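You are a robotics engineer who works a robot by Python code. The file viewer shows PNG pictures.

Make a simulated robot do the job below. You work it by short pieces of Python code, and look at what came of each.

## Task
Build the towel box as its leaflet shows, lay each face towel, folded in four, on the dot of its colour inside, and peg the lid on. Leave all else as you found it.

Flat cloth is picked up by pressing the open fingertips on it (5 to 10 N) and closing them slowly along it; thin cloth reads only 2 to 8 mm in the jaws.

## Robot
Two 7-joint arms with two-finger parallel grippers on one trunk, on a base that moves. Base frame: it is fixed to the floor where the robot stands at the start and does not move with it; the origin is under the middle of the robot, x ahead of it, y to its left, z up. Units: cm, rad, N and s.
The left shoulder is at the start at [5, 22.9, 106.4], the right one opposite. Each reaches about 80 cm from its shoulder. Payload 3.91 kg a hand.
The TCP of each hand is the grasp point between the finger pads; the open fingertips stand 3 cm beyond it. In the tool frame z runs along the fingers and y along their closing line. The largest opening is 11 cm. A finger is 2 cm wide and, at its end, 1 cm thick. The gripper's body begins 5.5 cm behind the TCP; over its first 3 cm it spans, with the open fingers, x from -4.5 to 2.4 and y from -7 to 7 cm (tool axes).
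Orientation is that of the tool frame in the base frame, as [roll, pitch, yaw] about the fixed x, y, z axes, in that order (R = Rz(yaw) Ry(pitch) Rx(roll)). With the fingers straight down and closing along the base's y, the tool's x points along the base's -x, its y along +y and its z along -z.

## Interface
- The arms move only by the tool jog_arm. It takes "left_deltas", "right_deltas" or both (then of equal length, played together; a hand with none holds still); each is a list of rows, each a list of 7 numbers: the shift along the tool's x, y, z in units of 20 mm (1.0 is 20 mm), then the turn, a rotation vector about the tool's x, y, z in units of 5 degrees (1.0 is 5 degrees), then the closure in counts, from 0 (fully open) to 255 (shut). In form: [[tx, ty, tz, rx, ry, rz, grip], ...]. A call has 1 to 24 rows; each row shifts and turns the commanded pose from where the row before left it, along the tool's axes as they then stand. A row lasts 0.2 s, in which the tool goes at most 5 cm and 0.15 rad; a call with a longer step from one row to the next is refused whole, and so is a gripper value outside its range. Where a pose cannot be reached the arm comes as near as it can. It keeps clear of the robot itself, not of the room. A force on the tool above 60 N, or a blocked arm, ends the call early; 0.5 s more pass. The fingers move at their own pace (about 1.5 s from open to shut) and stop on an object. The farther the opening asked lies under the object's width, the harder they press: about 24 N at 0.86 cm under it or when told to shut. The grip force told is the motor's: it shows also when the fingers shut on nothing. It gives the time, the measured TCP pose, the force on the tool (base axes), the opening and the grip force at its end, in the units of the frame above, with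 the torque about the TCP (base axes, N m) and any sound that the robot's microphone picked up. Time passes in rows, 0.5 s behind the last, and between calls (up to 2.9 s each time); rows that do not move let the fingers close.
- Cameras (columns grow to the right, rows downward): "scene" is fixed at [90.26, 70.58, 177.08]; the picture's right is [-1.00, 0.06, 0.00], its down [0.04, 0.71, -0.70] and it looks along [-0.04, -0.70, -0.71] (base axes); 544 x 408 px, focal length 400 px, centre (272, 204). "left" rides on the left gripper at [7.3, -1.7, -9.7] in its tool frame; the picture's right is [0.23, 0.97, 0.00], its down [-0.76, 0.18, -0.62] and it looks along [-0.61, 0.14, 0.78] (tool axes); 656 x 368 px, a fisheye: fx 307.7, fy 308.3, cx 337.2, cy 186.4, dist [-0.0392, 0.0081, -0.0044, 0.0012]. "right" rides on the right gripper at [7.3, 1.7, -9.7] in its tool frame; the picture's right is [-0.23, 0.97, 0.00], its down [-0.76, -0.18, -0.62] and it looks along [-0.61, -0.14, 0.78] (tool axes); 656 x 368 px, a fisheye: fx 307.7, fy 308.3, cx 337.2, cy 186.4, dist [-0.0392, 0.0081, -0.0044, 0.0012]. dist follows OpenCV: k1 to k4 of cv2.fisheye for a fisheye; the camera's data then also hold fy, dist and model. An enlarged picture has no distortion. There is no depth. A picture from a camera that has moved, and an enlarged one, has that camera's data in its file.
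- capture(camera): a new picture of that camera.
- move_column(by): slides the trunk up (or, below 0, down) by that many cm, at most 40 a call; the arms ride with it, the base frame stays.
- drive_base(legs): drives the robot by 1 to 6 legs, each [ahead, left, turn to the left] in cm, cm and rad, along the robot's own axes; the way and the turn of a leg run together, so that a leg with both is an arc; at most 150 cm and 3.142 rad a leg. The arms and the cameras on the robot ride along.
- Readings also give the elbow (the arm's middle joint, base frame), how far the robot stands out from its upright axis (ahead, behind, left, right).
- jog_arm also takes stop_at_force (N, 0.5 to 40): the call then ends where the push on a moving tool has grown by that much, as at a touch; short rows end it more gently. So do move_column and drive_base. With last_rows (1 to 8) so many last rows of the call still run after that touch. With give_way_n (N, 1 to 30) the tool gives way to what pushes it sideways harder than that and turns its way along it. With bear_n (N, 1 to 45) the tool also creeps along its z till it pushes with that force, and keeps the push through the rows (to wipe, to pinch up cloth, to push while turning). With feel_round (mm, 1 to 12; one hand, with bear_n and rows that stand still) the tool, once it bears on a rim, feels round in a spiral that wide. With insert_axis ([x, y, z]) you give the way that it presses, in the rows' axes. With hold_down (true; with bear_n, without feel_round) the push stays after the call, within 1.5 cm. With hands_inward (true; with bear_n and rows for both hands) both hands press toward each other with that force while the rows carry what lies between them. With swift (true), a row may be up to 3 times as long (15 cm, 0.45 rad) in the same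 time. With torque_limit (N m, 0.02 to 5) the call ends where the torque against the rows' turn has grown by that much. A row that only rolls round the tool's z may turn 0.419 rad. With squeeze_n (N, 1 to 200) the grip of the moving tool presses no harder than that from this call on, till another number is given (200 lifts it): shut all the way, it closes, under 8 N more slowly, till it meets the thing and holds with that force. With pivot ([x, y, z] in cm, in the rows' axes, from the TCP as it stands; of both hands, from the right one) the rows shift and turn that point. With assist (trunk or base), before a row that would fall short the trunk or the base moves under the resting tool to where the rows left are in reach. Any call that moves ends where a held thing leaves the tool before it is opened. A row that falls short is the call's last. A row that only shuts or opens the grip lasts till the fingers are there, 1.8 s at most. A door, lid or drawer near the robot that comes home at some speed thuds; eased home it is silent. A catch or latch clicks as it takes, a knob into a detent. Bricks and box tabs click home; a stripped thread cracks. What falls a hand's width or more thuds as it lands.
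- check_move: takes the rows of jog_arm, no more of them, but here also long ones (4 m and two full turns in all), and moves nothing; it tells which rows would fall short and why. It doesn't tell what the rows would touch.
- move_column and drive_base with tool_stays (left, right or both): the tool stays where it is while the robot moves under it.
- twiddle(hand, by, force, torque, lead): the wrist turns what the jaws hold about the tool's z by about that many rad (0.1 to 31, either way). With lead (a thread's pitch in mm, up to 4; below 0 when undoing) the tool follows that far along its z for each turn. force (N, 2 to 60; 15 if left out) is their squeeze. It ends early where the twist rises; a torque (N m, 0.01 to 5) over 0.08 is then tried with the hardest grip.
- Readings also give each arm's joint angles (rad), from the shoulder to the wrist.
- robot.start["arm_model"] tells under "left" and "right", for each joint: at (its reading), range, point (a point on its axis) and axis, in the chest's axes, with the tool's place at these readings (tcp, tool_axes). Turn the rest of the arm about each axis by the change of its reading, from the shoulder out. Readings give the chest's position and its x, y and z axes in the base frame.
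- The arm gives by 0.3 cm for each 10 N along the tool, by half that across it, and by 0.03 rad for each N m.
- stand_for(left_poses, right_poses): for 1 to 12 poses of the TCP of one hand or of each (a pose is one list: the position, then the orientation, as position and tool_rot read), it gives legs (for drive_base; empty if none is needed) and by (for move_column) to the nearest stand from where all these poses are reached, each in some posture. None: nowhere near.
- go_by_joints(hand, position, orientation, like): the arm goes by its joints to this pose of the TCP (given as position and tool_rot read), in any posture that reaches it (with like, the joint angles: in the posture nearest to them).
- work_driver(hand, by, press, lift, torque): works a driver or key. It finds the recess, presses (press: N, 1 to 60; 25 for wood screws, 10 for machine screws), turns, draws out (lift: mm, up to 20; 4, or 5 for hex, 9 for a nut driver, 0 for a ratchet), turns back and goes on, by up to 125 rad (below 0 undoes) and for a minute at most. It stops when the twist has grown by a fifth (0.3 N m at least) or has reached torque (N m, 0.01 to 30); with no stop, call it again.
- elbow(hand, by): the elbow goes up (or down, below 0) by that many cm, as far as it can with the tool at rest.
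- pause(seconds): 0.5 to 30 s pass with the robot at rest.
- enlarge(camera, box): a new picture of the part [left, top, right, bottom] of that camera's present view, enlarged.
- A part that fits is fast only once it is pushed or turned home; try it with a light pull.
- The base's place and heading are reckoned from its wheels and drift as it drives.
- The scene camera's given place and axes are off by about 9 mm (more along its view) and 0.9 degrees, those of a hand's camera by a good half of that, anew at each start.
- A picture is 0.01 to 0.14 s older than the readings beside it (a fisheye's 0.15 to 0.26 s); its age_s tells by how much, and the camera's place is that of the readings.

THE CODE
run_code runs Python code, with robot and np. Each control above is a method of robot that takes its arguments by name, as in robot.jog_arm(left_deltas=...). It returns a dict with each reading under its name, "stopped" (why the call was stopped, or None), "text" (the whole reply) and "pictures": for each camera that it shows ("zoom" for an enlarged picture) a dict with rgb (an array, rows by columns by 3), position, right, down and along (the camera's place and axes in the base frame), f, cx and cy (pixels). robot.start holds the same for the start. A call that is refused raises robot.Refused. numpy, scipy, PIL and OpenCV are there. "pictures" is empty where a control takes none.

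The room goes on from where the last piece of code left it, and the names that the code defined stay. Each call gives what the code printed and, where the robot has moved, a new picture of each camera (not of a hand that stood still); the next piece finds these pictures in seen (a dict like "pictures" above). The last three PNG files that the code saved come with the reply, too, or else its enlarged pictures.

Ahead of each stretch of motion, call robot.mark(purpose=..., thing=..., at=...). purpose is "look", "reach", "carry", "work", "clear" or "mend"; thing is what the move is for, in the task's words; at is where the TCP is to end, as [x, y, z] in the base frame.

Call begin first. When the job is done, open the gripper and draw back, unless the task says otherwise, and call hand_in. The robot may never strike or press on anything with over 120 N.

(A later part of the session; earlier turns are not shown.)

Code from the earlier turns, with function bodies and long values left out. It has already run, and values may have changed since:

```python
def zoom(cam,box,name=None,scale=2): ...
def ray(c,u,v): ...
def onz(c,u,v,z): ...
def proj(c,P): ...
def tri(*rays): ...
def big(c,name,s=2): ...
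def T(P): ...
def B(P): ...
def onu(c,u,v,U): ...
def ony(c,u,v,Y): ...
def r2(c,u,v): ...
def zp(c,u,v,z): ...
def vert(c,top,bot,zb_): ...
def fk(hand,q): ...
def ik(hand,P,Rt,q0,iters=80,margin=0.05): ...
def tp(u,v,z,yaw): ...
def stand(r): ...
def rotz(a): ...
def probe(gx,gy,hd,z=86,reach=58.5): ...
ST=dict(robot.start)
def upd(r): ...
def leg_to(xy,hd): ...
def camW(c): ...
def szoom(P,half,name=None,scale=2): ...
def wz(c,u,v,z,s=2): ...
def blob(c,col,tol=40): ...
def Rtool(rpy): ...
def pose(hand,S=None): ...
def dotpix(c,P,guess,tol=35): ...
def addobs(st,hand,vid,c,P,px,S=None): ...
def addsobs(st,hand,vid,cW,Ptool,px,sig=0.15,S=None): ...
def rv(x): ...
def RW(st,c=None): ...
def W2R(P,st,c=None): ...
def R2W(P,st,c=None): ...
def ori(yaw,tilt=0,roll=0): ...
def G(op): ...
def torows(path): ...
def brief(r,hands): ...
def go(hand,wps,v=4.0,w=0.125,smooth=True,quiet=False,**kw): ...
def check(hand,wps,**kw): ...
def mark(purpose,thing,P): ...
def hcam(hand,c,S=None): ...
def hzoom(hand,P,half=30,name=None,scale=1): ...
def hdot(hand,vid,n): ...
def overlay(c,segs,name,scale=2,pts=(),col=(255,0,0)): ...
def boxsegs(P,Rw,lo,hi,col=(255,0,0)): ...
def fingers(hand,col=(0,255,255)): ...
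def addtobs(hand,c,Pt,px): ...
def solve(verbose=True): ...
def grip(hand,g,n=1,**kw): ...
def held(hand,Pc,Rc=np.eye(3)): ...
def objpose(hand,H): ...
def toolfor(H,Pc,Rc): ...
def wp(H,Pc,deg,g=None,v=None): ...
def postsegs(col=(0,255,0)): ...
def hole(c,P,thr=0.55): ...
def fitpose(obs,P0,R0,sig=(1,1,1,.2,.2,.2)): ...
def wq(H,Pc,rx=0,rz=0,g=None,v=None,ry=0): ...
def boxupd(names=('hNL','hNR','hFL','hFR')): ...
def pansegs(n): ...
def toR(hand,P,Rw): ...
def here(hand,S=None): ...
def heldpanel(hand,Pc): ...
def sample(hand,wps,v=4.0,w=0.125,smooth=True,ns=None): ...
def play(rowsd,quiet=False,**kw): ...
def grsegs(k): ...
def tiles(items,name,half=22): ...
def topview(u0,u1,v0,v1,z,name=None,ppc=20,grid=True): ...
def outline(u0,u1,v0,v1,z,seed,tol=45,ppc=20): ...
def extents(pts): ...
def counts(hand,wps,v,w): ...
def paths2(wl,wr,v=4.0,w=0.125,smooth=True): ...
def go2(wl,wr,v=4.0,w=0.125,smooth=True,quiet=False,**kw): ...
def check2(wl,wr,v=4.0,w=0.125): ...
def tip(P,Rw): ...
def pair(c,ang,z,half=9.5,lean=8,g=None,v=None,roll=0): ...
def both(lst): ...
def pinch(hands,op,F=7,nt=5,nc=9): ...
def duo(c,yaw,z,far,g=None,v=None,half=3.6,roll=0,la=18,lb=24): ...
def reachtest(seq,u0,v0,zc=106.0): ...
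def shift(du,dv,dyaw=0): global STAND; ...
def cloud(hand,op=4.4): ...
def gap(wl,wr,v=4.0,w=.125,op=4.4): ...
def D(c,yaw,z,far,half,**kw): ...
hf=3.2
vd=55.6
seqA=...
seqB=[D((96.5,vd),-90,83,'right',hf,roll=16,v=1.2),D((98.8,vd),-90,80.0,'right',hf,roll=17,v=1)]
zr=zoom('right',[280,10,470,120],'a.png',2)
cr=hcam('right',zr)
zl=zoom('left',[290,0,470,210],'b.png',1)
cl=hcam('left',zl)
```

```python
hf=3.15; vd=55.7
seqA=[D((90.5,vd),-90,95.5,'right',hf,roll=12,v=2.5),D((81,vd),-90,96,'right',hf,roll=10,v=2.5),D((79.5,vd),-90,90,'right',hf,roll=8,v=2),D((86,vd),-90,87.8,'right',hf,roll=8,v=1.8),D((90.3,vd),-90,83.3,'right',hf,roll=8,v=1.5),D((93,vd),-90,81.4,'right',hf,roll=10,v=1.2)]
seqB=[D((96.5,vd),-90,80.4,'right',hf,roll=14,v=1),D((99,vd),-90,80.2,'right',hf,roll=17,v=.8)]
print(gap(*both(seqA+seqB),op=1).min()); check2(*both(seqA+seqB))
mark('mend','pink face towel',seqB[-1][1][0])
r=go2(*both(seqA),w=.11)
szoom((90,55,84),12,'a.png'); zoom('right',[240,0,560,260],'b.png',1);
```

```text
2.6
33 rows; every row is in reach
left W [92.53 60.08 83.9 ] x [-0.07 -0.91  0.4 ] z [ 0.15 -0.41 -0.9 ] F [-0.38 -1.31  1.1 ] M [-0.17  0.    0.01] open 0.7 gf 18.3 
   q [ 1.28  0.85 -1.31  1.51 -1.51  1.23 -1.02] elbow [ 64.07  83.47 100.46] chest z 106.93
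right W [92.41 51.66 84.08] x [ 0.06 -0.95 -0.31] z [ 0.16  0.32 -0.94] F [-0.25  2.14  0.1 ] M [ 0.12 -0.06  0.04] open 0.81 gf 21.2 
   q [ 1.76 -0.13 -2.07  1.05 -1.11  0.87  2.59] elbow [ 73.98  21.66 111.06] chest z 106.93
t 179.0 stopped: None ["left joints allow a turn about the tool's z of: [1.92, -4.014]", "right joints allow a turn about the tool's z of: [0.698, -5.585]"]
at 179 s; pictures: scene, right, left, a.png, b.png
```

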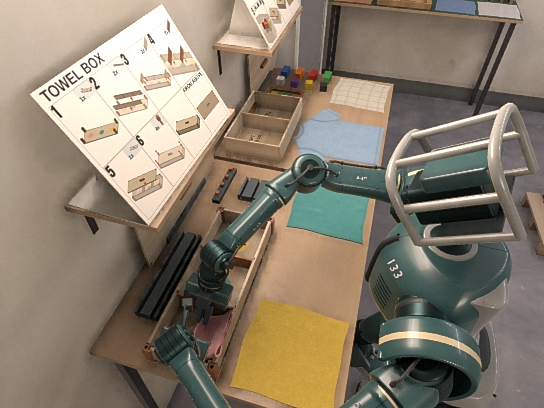

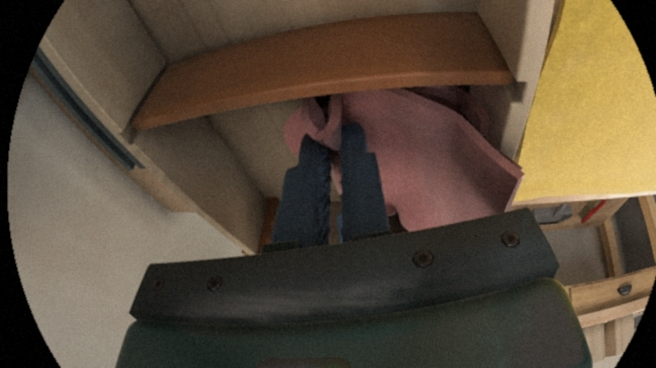

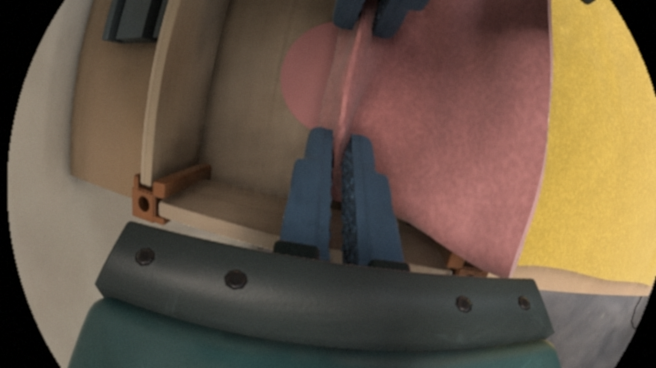

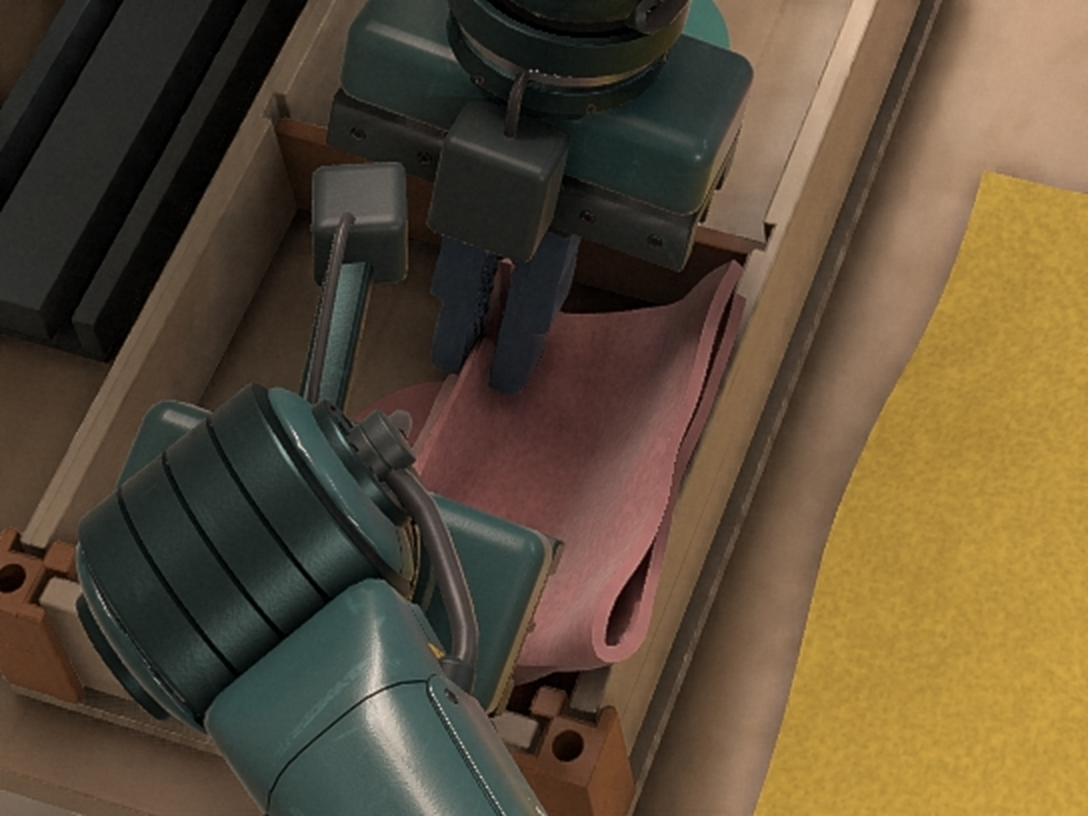

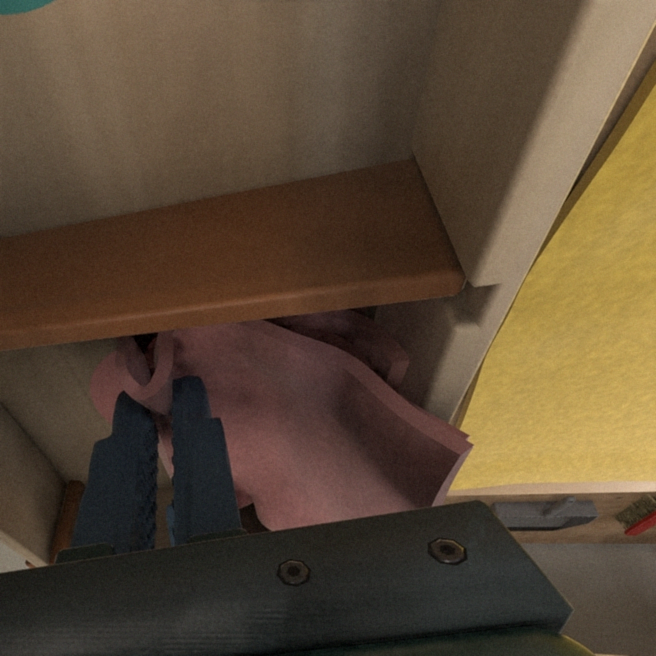

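```python
mark('carry','pink face towel',seqB[-1][1][0])
r=go2(*both(seqB),w=.11,stop_at_force=8)
szoom((93,55,82),11,'a.png'); zoom('right',[240,0,560,260],'b.png',1); zoom('left',[200,0,560,260],'c.png',1);
```

```text
left W [98.12 59.96 82.97] x [-0.12 -0.91  0.39] z [ 0.26 -0.41 -0.88] F [-1.39 -1.46  3.7 ] M [-0.22  0.12 -0.04] open 0.7 gf 18.4 
   q [ 1.27  0.73 -1.3   1.31 -1.55  1.15 -1.16] elbow [66.37 80.91 99.68] chest z 106.93
right W [98.09 51.66 83.04] x [ 0.09 -0.95 -0.3 ] z [ 0.27  0.31 -0.91] F [-0.92  2.54  3.  ] M [0.18 0.13 0.06] open 0.81 gf 20.5 
   q [ 1.66 -0.21 -2.08  0.77 -1.14  0.86  2.44] elbow [ 73.76  24.12 108.04] chest z 106.93
t 182.0 stopped: None ["left joints allow a turn about the tool's z of: [1.745, -4.189]", "right joints allow a turn about the tool's z of: [0.524, -5.411]"]
at 182 s; pictures: scene, right, left, a.png, b.png, c.png
```

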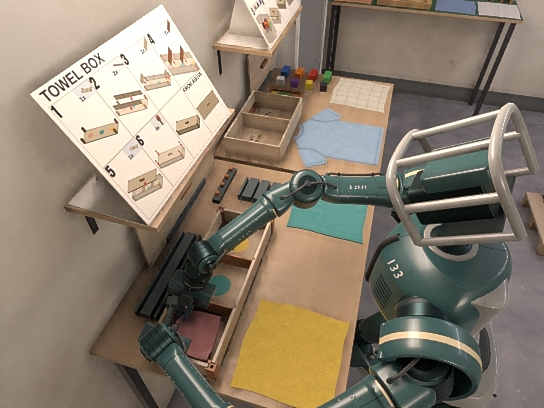

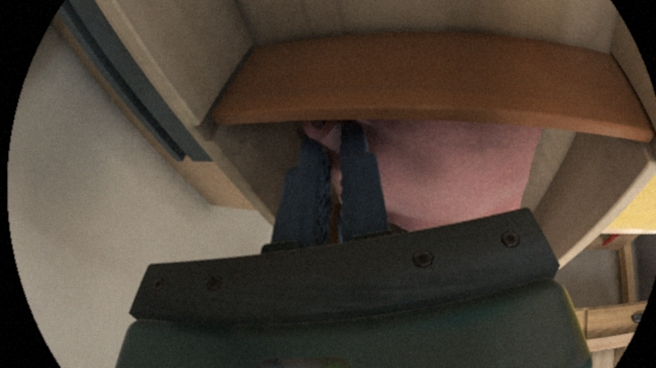

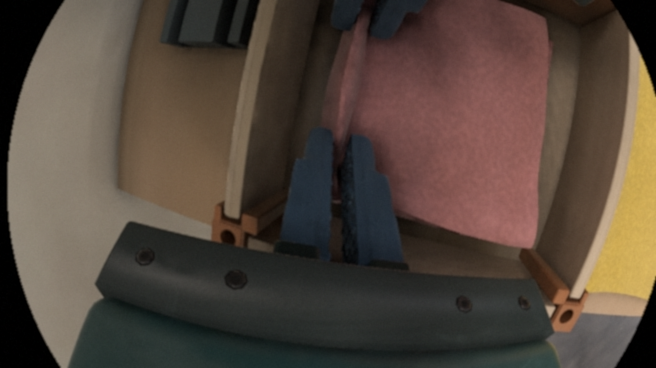

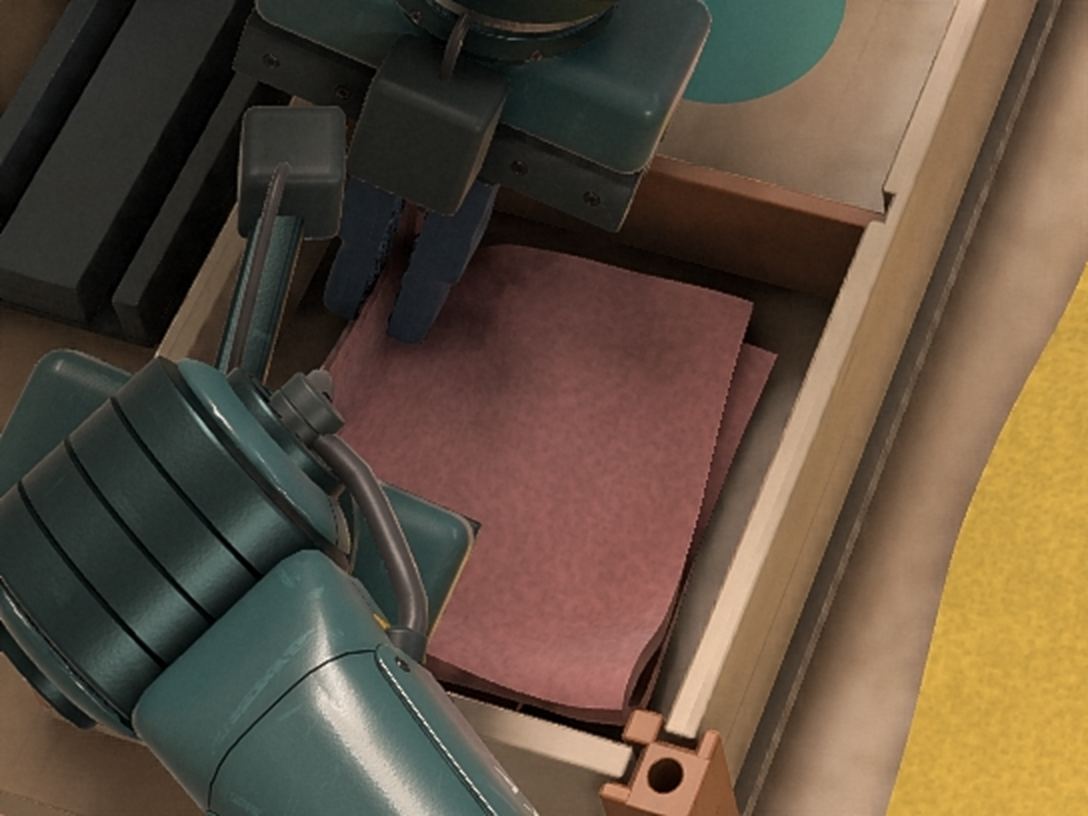

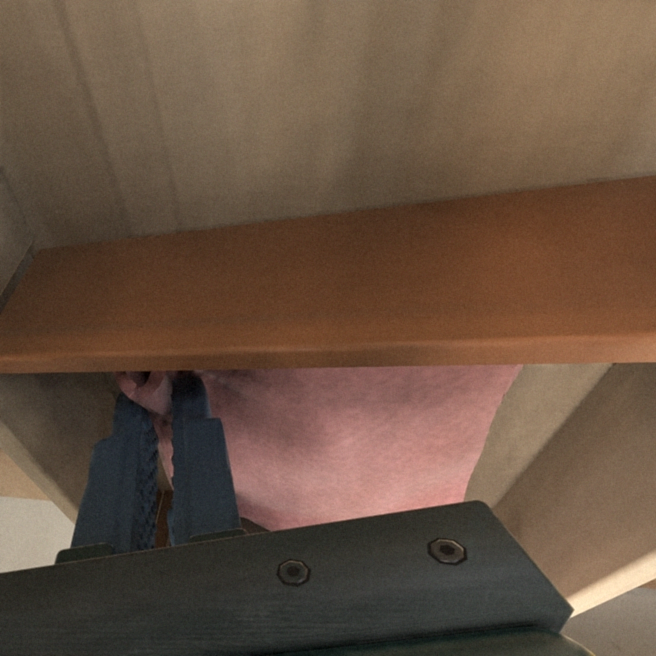

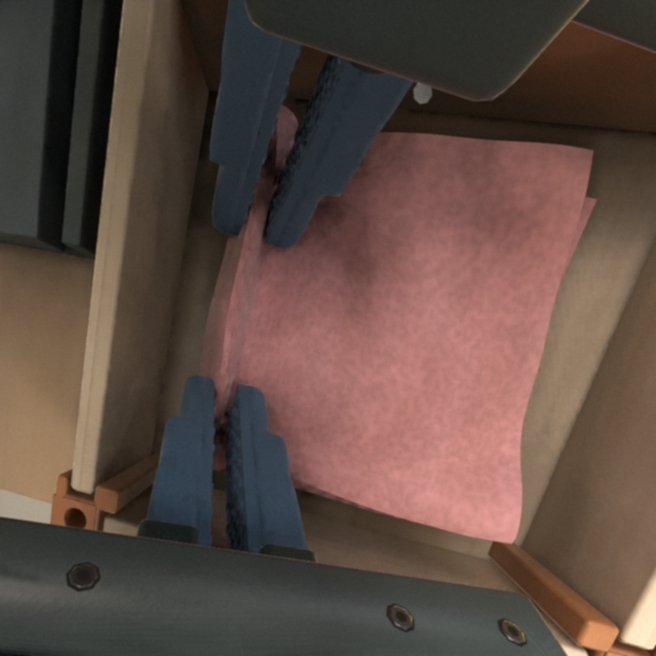

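```python
mark('clear','pink face towel',(88,50,92))
r=go2(*both([D((99,vd),-90,80.6,'right',hf,roll=17,g=255)]),smooth=False,quiet=True)
play({h:[[0,0,0,0,0,0,round(G(2.4))]] for h in('left','right')},quiet=True)
seq=[D((99.2,vd),-90,82.5,'right',hf,roll=17,v=.8),D((97,vd),-90,87,'right',hf+.3,roll=16,v=2),D((88,vd-1),-90,89,'right',hf+3,roll=10,g=G(3.6),v=3)]
r=go2(*both(seq))
szoom((94,55,80),10,'a.png'); topview(84,105,45,66,79.6,'b.png',30);
```

```text
left W [87.5  62.09 91.68] x [-0.07 -0.91  0.4 ] z [ 0.16 -0.41 -0.9 ] F [-0.25  0.97  0.9 ] M [-0.07 -0.01 -0.  ] open 3.6 gf 0.0 
   q [ 1.39  1.02 -1.25  1.75 -1.41  1.35 -0.92] elbow [ 60.45  86.98 103.68] chest z 106.96
right W [87.53 47.63 91.76] x [ 0.05 -0.95 -0.3 ] z [ 0.17  0.3  -0.94] F [ 0.08 -0.5   0.1 ] M [0.08 0.01 0.04] open 3.65 gf 0.1 
   q [ 2.    0.06 -2.04  1.44 -1.11  0.88  2.77] elbow [ 72.47  15.92 118.67] chest z 106.96
t 186.5 stopped: None ["left joints allow a turn about the tool's z of: [2.094, -3.84]", "right joints allow a turn about the tool's z of: [0.698, -5.76]"]
at 187 s; pictures: scene, right, left, a.png, b.png
```

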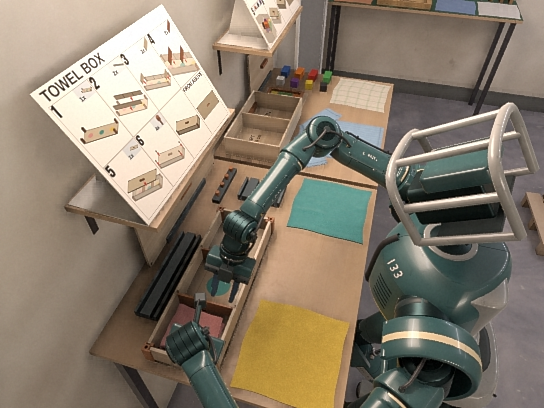

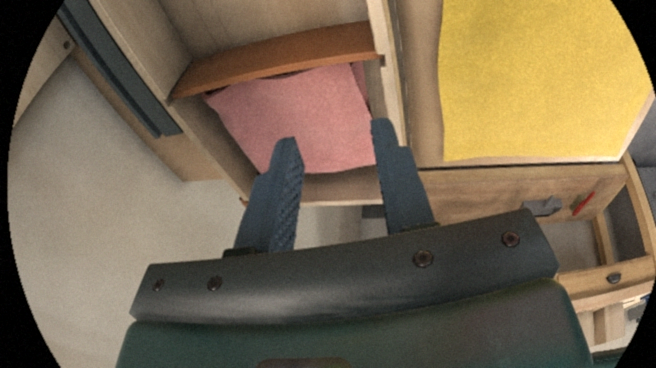

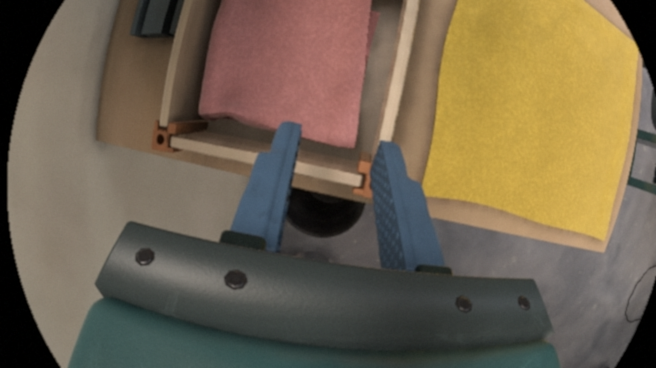

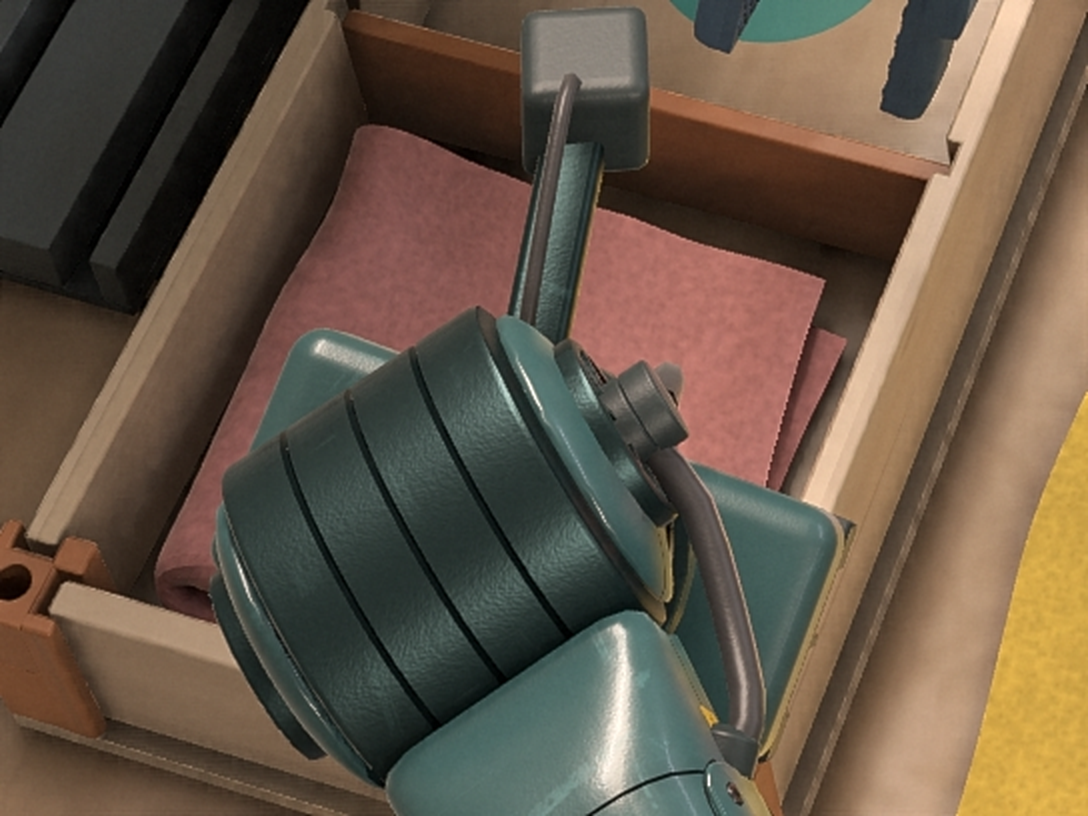

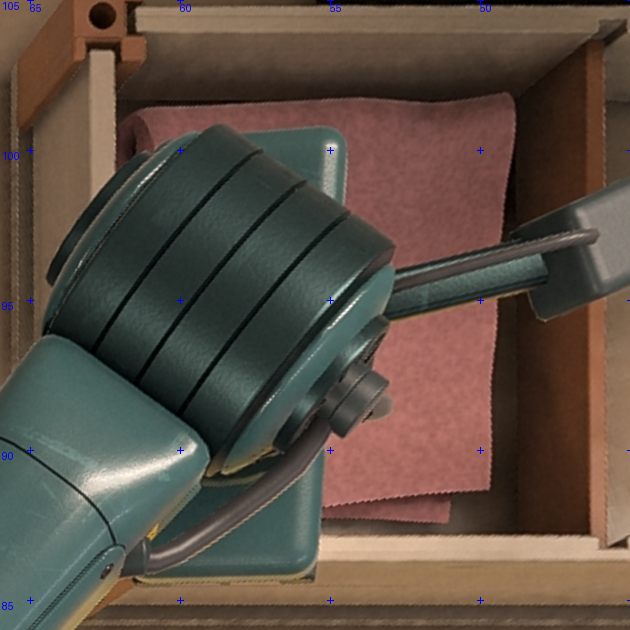

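```python
ye=outline(53,85,37,66,77.95,(70,50),60); extents(ye)
cl=hcam('left',seen['left']); print([wz(cl,*p,77.95,1) for p in[(423,194),(603,240),(640,55)]])
cY=(69.55,52.65); ang=0
a=pair(cY,ang,79.6,g=G(3.6))
wl=[((78,64,90),ori(-90,-14),None),(a[0][0]+[1,1.5,3],a[0][1],None),a[0]+(1.5,)]
wr=[((80,40,90.5),ori(0,5),None),(a[1][0]+[1,-2.5,3],ori(80,-8),None),a[1]+(1.5,)]
print(gap(wl,wr,4.5,.14,3.6)); check2(wl,wr,4.5,.14)
```

```text
v 41.2: u 55.98..81.03 mid 68.50
  v 46.9: u 56.52..81.22 mid 68.88
  v 52.6: u 56.42..81.88 mid 69.15
  v 58.3: u 56.62..81.38 mid 69.00
  v 64.0: u 58.73..81.12 mid 69.92
  u 57.5: v 40.58..63.48 mid 52.03
  u 63.2: v 40.33..65.12 mid 52.73
  u 68.9: v 39.77..65.17 mid 52.47
  u 74.7: v 40.02..64.78 mid 52.40
  u 80.4: v 40.38..65.17 mid 52.77
  area 615.1575 centre [69.02 52.48]
[array([80.69, 64.27, 77.95]), array([56.1 , 64.58, 77.95]), array([55.31, 40.93, 77.95])]
[ 8.3  8.4  8.7  9.   9.4  9.7 10.   9.8  9.6  9.5  9.5  9.6  9.9 10.3 10.4 10.   9.7  9.7  9.9 10.4 10.   8.7  7.7  6.9  6.   4.7  3.2  2.1  1.8]
28 rows; every row is in reach
at 187 s; pictures: scene, 405_zoom.png
```

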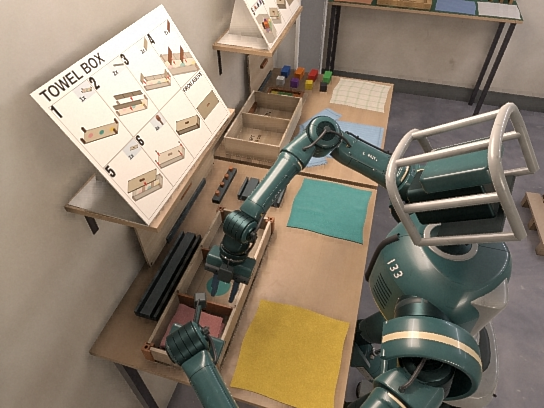

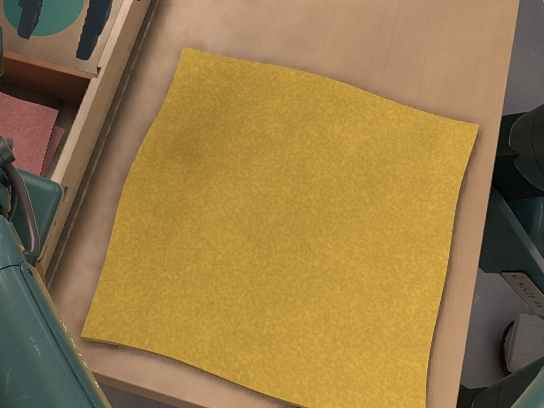

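```python
cY=(69.25,52.5); ang=-.3; LN=10
a=pair(cY,ang,79.6,lean=LN,g=G(3.6))
wl=[((78,64,90),ori(-90,-14),None),(a[0][0]+[1,1.5,3],a[0][1],None),a[0]+(1.5,)]
wr=[((80,40,90.5),ori(0,5),None),(a[1][0]+[1,-2.5,3],ori(80,-10),None),a[1]+(1.5,)]
print(gap(wl,wr,4.5,.14,3.6).min())
mark('reach','yellow face towel',a[0][0]-[0,0,1.6])
r=go2(wl,wr,4.5,.14)
szoom((94,55,80),10,'a.png'); topview(84,105,45,66,79.6,'b.png',30);
```

```text
2.8
left W [69.33 62.5  82.45] x [-0.   -0.98  0.18] z [ 0.   -0.18 -0.98] F [-0.39  0.5   0.4 ] M [-0.05 -0.06  0.02] open 3.6 gf 0.1 
   q [ 1.2   1.29 -1.38  2.36 -1.67  1.38 -0.53] elbow [ 52.63  90.62 102.88] chest z 106.91
right W [69.19 42.49 82.52] x [0.   0.98 0.17] z [ 0.    0.17 -0.98] F [-0.06 -0.13  0.2 ] M [0.03 0.   0.  ] open 3.65 gf 0.0 
   q [ 1.75  0.21 -1.9   2.05 -1.59  1.06  0.28] elbow [ 74.29  11.44 111.28] chest z 106.91
t 193.1 stopped: None ["left joints allow a turn about the tool's z of: [2.443, -3.491]", "right joints allow a turn about the tool's z of: [2.618, -3.142]"]
at 193 s; pictures: scene, right, left, a.png, b.png
```

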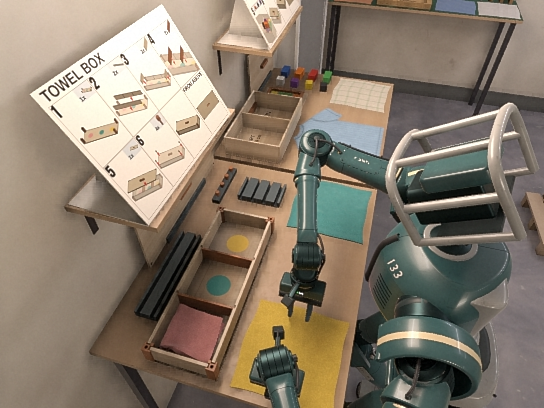

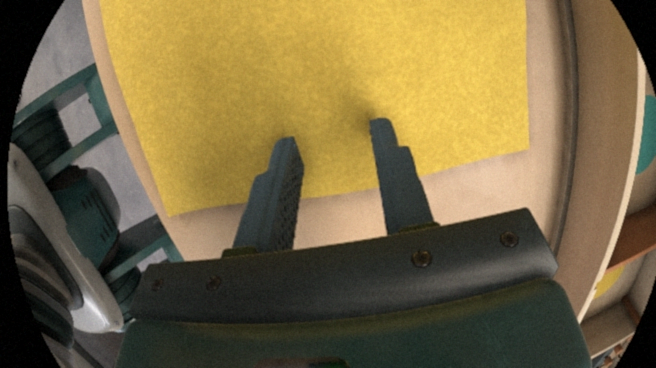

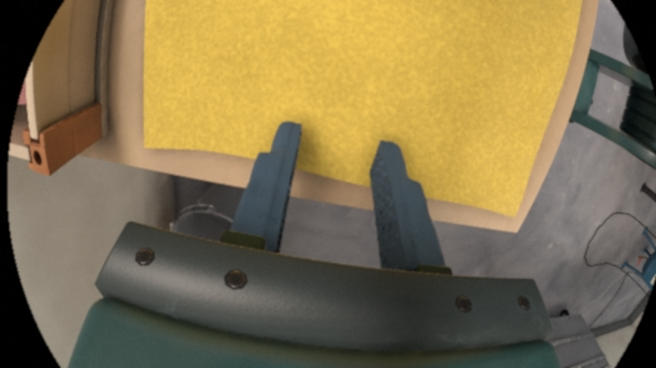

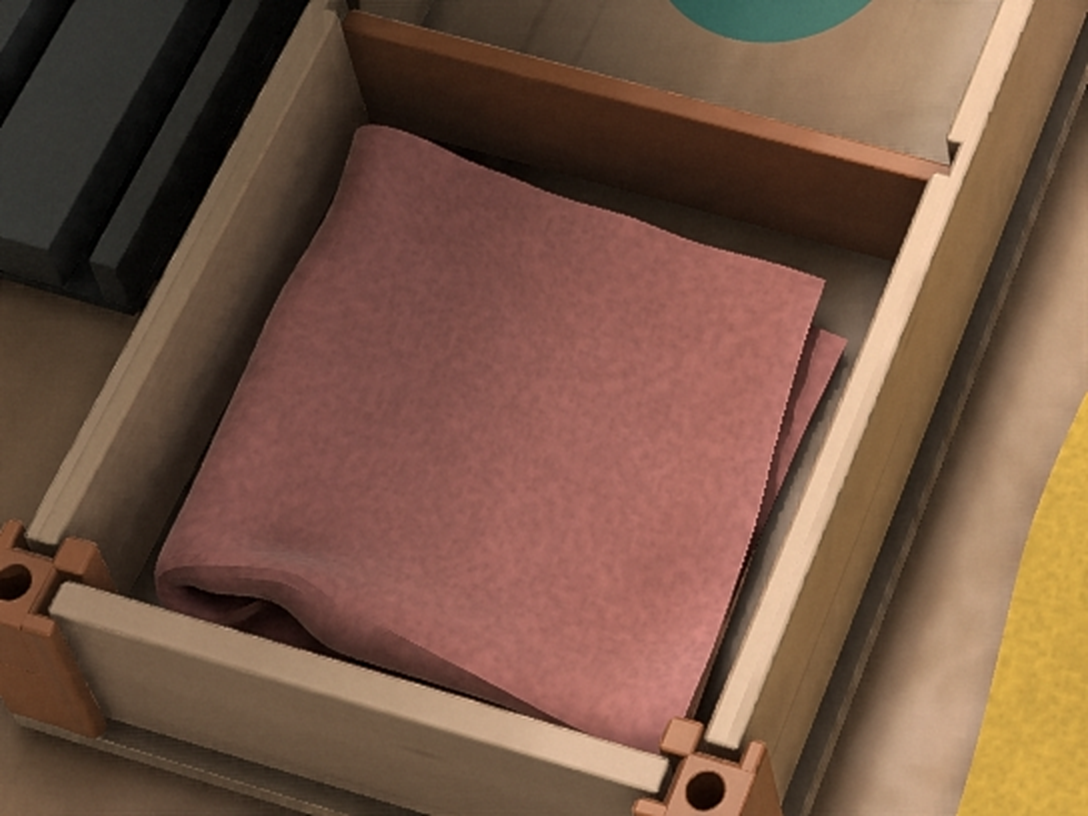

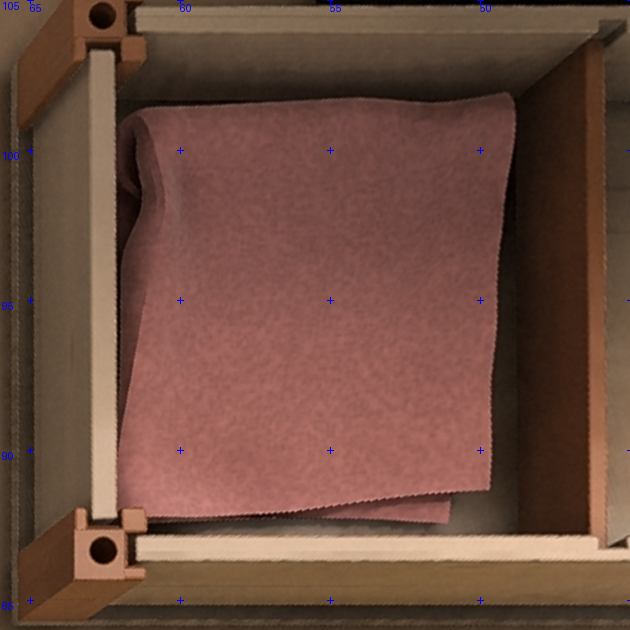

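```python
cl,cr=hcam('left',seen['left']),hcam('right',seen['right'])
pl=[wz(cl,*p,77.95,1) for p in[(145,148),(516,217)]]; pr=[wz(cr,*p,77.95,1) for p in[(169,217),(528,149)]]
print(pl,np.mean(pl,0),pr,np.mean(pr,0))
a=pair(cY,ang,78.1,lean=LN)
r=go2([a[0]],[a[1]],v=.8,stop_at_force=5,quiet=True)
r=pinch(['left','right'],3.6,nt=2,nc=6)
def tips():
    return [here(h)[0]+3*here(h)[1][:,2] for h in('left','right')]
tl,tr=tips(); print(tl,tr,np.linalg.norm(tl-tr)/2)
```

```text
[array([80.81, 64.6 , 77.95]), array([55.64, 64.61, 77.95])] [68.22 64.61 77.95] [array([55.76, 40.08, 77.95]), array([80.58, 40.06, 77.95])] [68.17 40.07 77.95]
left W [69.3  62.42 80.8 ] x [-0.   -0.99  0.17] z [ 0.01 -0.17 -0.99] F [0.72 0.91 6.9 ] M [-0.01 -0.04  0.01] open 0.64 gf 2.6 
   q [ 1.23  1.28 -1.47  2.35 -1.72  1.33 -0.52] elbow [ 52.99  90.55 102.76] chest z 106.79
right W [69.19 42.54 80.93] x [0.01 0.98 0.18] z [ 0.01  0.18 -0.98] F [ 0.3  -0.84  6.9 ] M [ 0.01 -0.03 -0.02] open 0.7 gf 3.7 
   q [ 1.72  0.2  -1.93  2.04 -1.64  1.04  0.29] elbow [ 74.55  11.64 110.26] chest z 106.79
t 202.3 stopped: None ["left joints allow a turn about the tool's z of: [2.443, -3.491]", "right joints allow a turn about the tool's z of: [2.793, -3.142]"]
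[69.32 61.92 77.85] [69.21 43.07 77.98] 9.423808031758218
at 202 s; pictures: scene, right, left
```

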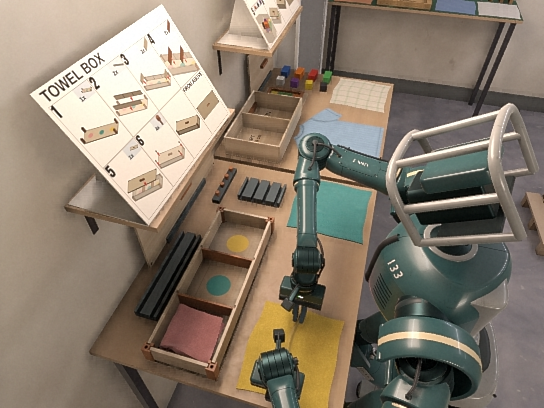

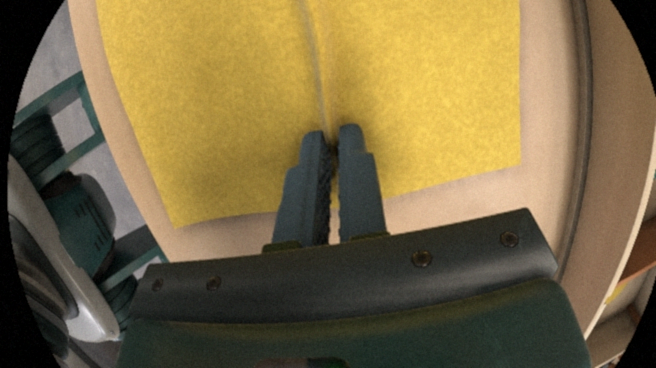

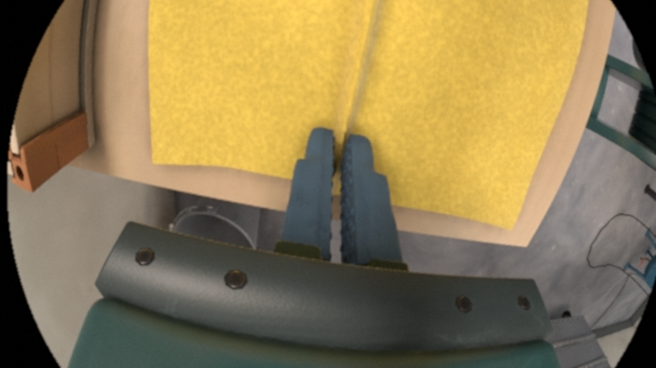

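```python
r=play({h:[[0,0,0,0,0,0,255]] for h in('left','right')},quiet=True); print(ST['left_opening'],ST['left_grip_force'],ST['right_opening'],ST['right_grip_force'])
assert min(ST['left_grip_force'],ST['right_grip_force'])>15
hf=9.35; vS=33
def Pp(c,z,v,ang=0,g=None,h=None): return pair(c,ang,z,h or hf,lean=LN,v=v,g=g)
seq=[Pp(cY,81,1.2,ang,255),Pp((71,51),88,2.2),Pp((76,44),92.5,3),Pp((80,vS+1),92.5,2.5),Pp((80,vS),91.8,.6),Pp((78.5,vS),89.7,1.6),Pp((69.2,vS),80.6,2),Pp((67,vS),78.7,1.2)]
check2(*both(seq))
mark('work','yellow face towel',seq[-1][0][0])
r=go2(*both(seq[:5]))
zoom('right',[230,0,450,180],'b.png',1);
r=go2(*both(seq[5:]))
```

```text
0.64 3.0 0.7 3.6
Traceback (most recent call last):
  File "code82", line 3, in <module>
    assert min(ST['left_grip_force'],ST['right_grip_force'])>15
           ^^^^^^^^^^^^^^^^^^^^^^^^^^^^^^^^^^^^^^^^^^^^^^^^^^^^
AssertionError
at 203 s; pictures: scene
```

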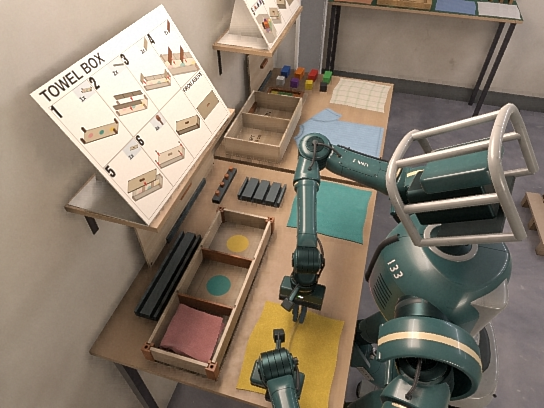

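```python
hf=9.35; vS=33
def Pp(c,z,v,ang=0,g=None,h=None): return pair(c,ang,z,h or hf,lean=LN,v=v,g=g)
mark('work','yellow face towel',Pp((67,vS),78.7,1.2)[0][0])
r=go2(*both([Pp(cY,78.4,.3,ang,255)]))
```

```text
left W [69.3  62.47 81.06] x [-0.01 -0.98  0.18] z [-0.01 -0.18 -0.98] F [-0.3   0.53  0.3 ] M [-0.07 -0.06  0.01] open 0.41 gf 24.2 
   q [ 1.23  1.29 -1.46  2.34 -1.69  1.33 -0.55] elbow [ 52.87  90.59 102.87] chest z 106.78
right W [69.21 42.61 81.09] x [0.01 0.98 0.17] z [-0.    0.17 -0.98] F [-0.   0.   0.7] M [ 0.04 -0.03 -0.01] open 0.61 gf 2.6 
   q [ 1.72  0.2  -1.92  2.04 -1.62  1.04  0.28] elbow [ 74.55  11.64 110.26] chest z 106.78
t 204.0 stopped: None ["left joints allow a turn about the tool's z of: [2.443, -3.491]", "right joints allow a turn about the tool's z of: [2.793, -3.142]"]
at 204 s; pictures: scene
```

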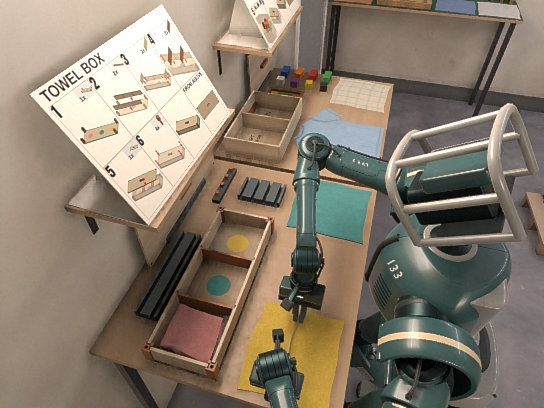

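```python
r=go2(*both([Pp(cY,80.5,.7,ang,255)]))
```

```text
left W [69.34 62.36 83.35] x [-0.01 -0.98  0.18] z [-0.01 -0.18 -0.98] F [-0.2   0.25  0.1 ] M [-0.04 -0.04  0.01] open 0.41 gf 24.0 
   q [ 1.28  1.29 -1.42  2.36 -1.62  1.38 -0.54] elbow [ 52.86  90.61 103.37] chest z 106.78
right W [69.24 42.59 83.25] x [0.01 0.98 0.17] z [-0.    0.17 -0.98] F [-0.12 -0.26 -0.1 ] M [ 0.08 -0.04 -0.03] open 0.38 gf 23.5 
   q [ 1.76  0.21 -1.88  2.05 -1.57  1.08  0.27] elbow [ 74.27  11.23 111.48] chest z 106.78
t 205.5 stopped: None ["left joints allow a turn about the tool's z of: [2.443, -3.491]", "right joints allow a turn about the tool's z of: [2.618, -3.142]"]
at 206 s; pictures: scene, right, left
```

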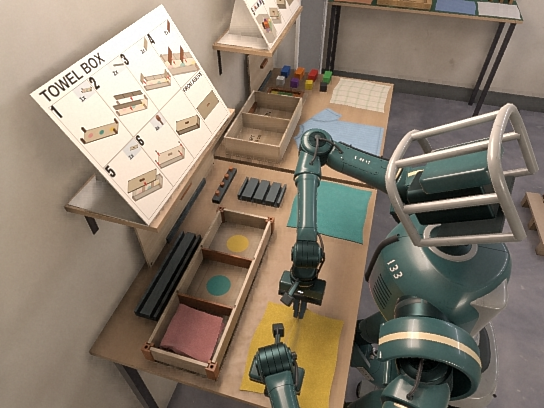

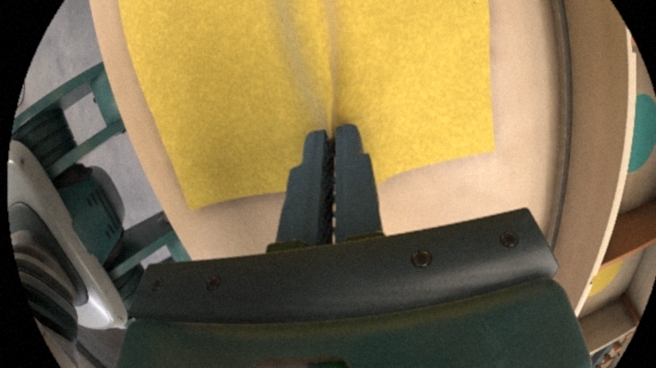

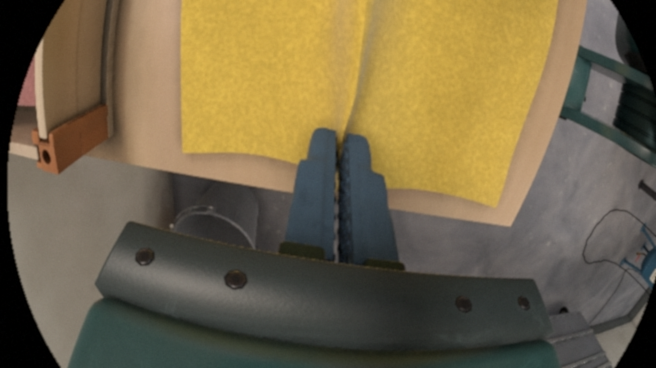

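```python
seq=[Pp((70.5,51.5),88,2.2),Pp((76,44),92.5,3),Pp((80,vS+1),92.5,2.5),Pp((80,vS),91.8,.6),Pp((78.5,vS),89.7,1.6),Pp((69.2,vS),80.6,2),Pp((67,vS),78.8,1.2)]
check2(*both(seq))
r=go2(*both(seq[:4]),quiet=True)
zoom('right',[230,0,450,180],'b.png',1);
r=go2(*both(seq[4:]))
topview(58,86,15,50,78.3,'a.png',22);
```

```text
30 rows; every row is in reach
left W [66.84 42.89 81.71] x [ 0.   -0.98  0.17] z [-0.01 -0.17 -0.98] F [-0.49  0.46  2.3 ] M [-0.07 -0.08 -0.  ] open 0.41 gf 23.5 
   q [ 1.33  0.55 -1.58  2.29 -1.83  1.43  0.16] elbow [69.86 76.02 99.9 ] chest z 106.95
right W [67.07 23.18 81.81] x [0.   0.98 0.17] z [ 0.    0.17 -0.98] F [0.18 0.07 2.1 ] M [ 0.02 -0.08 -0.04] open 0.41 gf 24.5 
   q [ 1.68  0.98 -1.95  2.46 -1.74  1.17 -0.08] elbow [ 63.08  -9.01 107.65] chest z 106.95
t 213.9 stopped: None ["left joints allow a turn about the tool's z of: [3.142, -2.967]", "right joints allow a turn about the tool's z of: [3.142, -2.967]"]
at 214 s; pictures: scene, right, left, b.png, a.png
```

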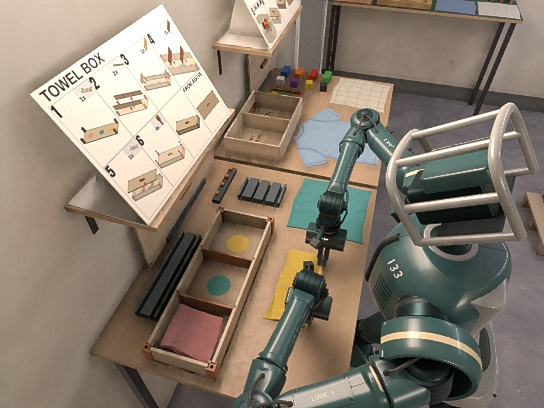

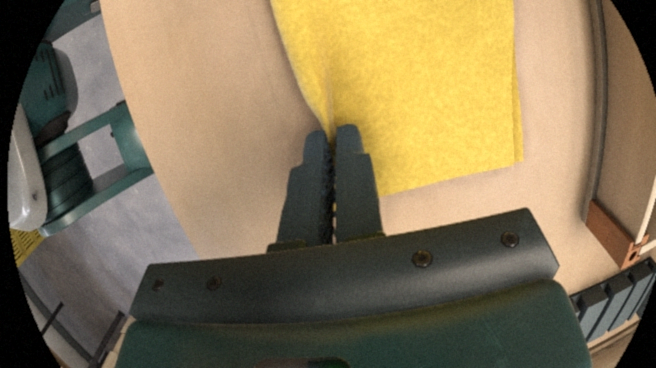

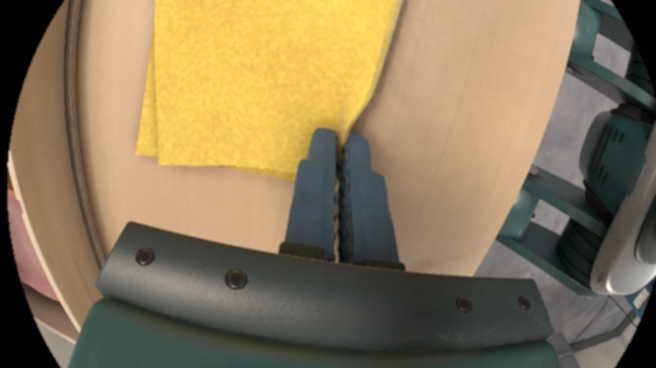

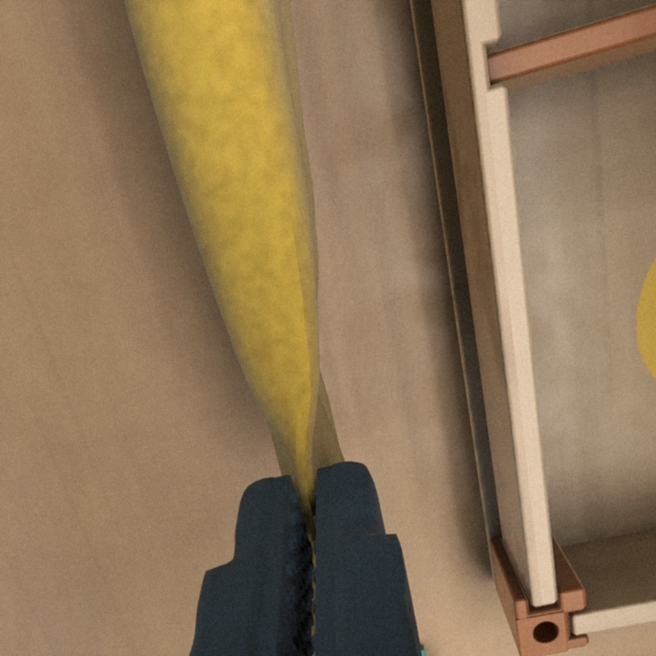

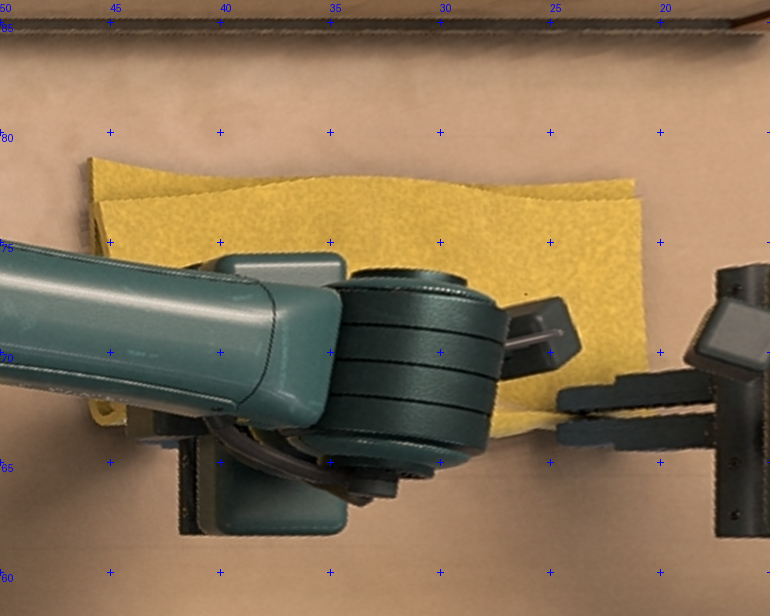

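```python
mark('clear','yellow face towel',(70,44,91))
play({h:[[0,0,0,0,0,0,round(G(2.0))]] for h in('left','right')},quiet=True)
r=go2(*both([pair((66.2,vS),0,80.3,9.35,LN,g=G(2.2),v=1),pair((71,vS),0,87,10.5,LN,g=G(4.4),v=2.5)]),quiet=True)
mark('reach','yellow face towel',here('left')[0]+[0,-15,0])
r=shift(0,-15)
topview(58,86,15,50,78.3,'a.png',22);
```

```text
left W [70.97 28.92 89.93] x [-0.   -0.98  0.17] z [ 0.   -0.17 -0.98] F [-0.21  0.56  0.4 ] M [-0.05 -0.04  0.01] open 4.44 gf 0.0 
   q [ 1.49  0.58 -1.41  2.2  -1.56  1.54  0.04] elbow [ 70.01  61.82 104.41] chest z 106.94
right W [71.08  6.95 89.94] x [0.   0.98 0.17] z [-0.    0.17 -0.98] F [-0.03 -0.22  0.2 ] M [ 0.04 -0.01  0.  ] open 4.41 gf 0.2 
   q [ 1.87  1.02 -1.81  2.34 -1.39  1.31 -0.27] elbow [ 61.76 -24.69 111.27] chest z 106.94
t 223.1 stopped: None []
chest [ 38.6   23.15 106.34] [44.53, 9.94, -0.333]
at 223 s; pictures: scene, right, left, a.png
```

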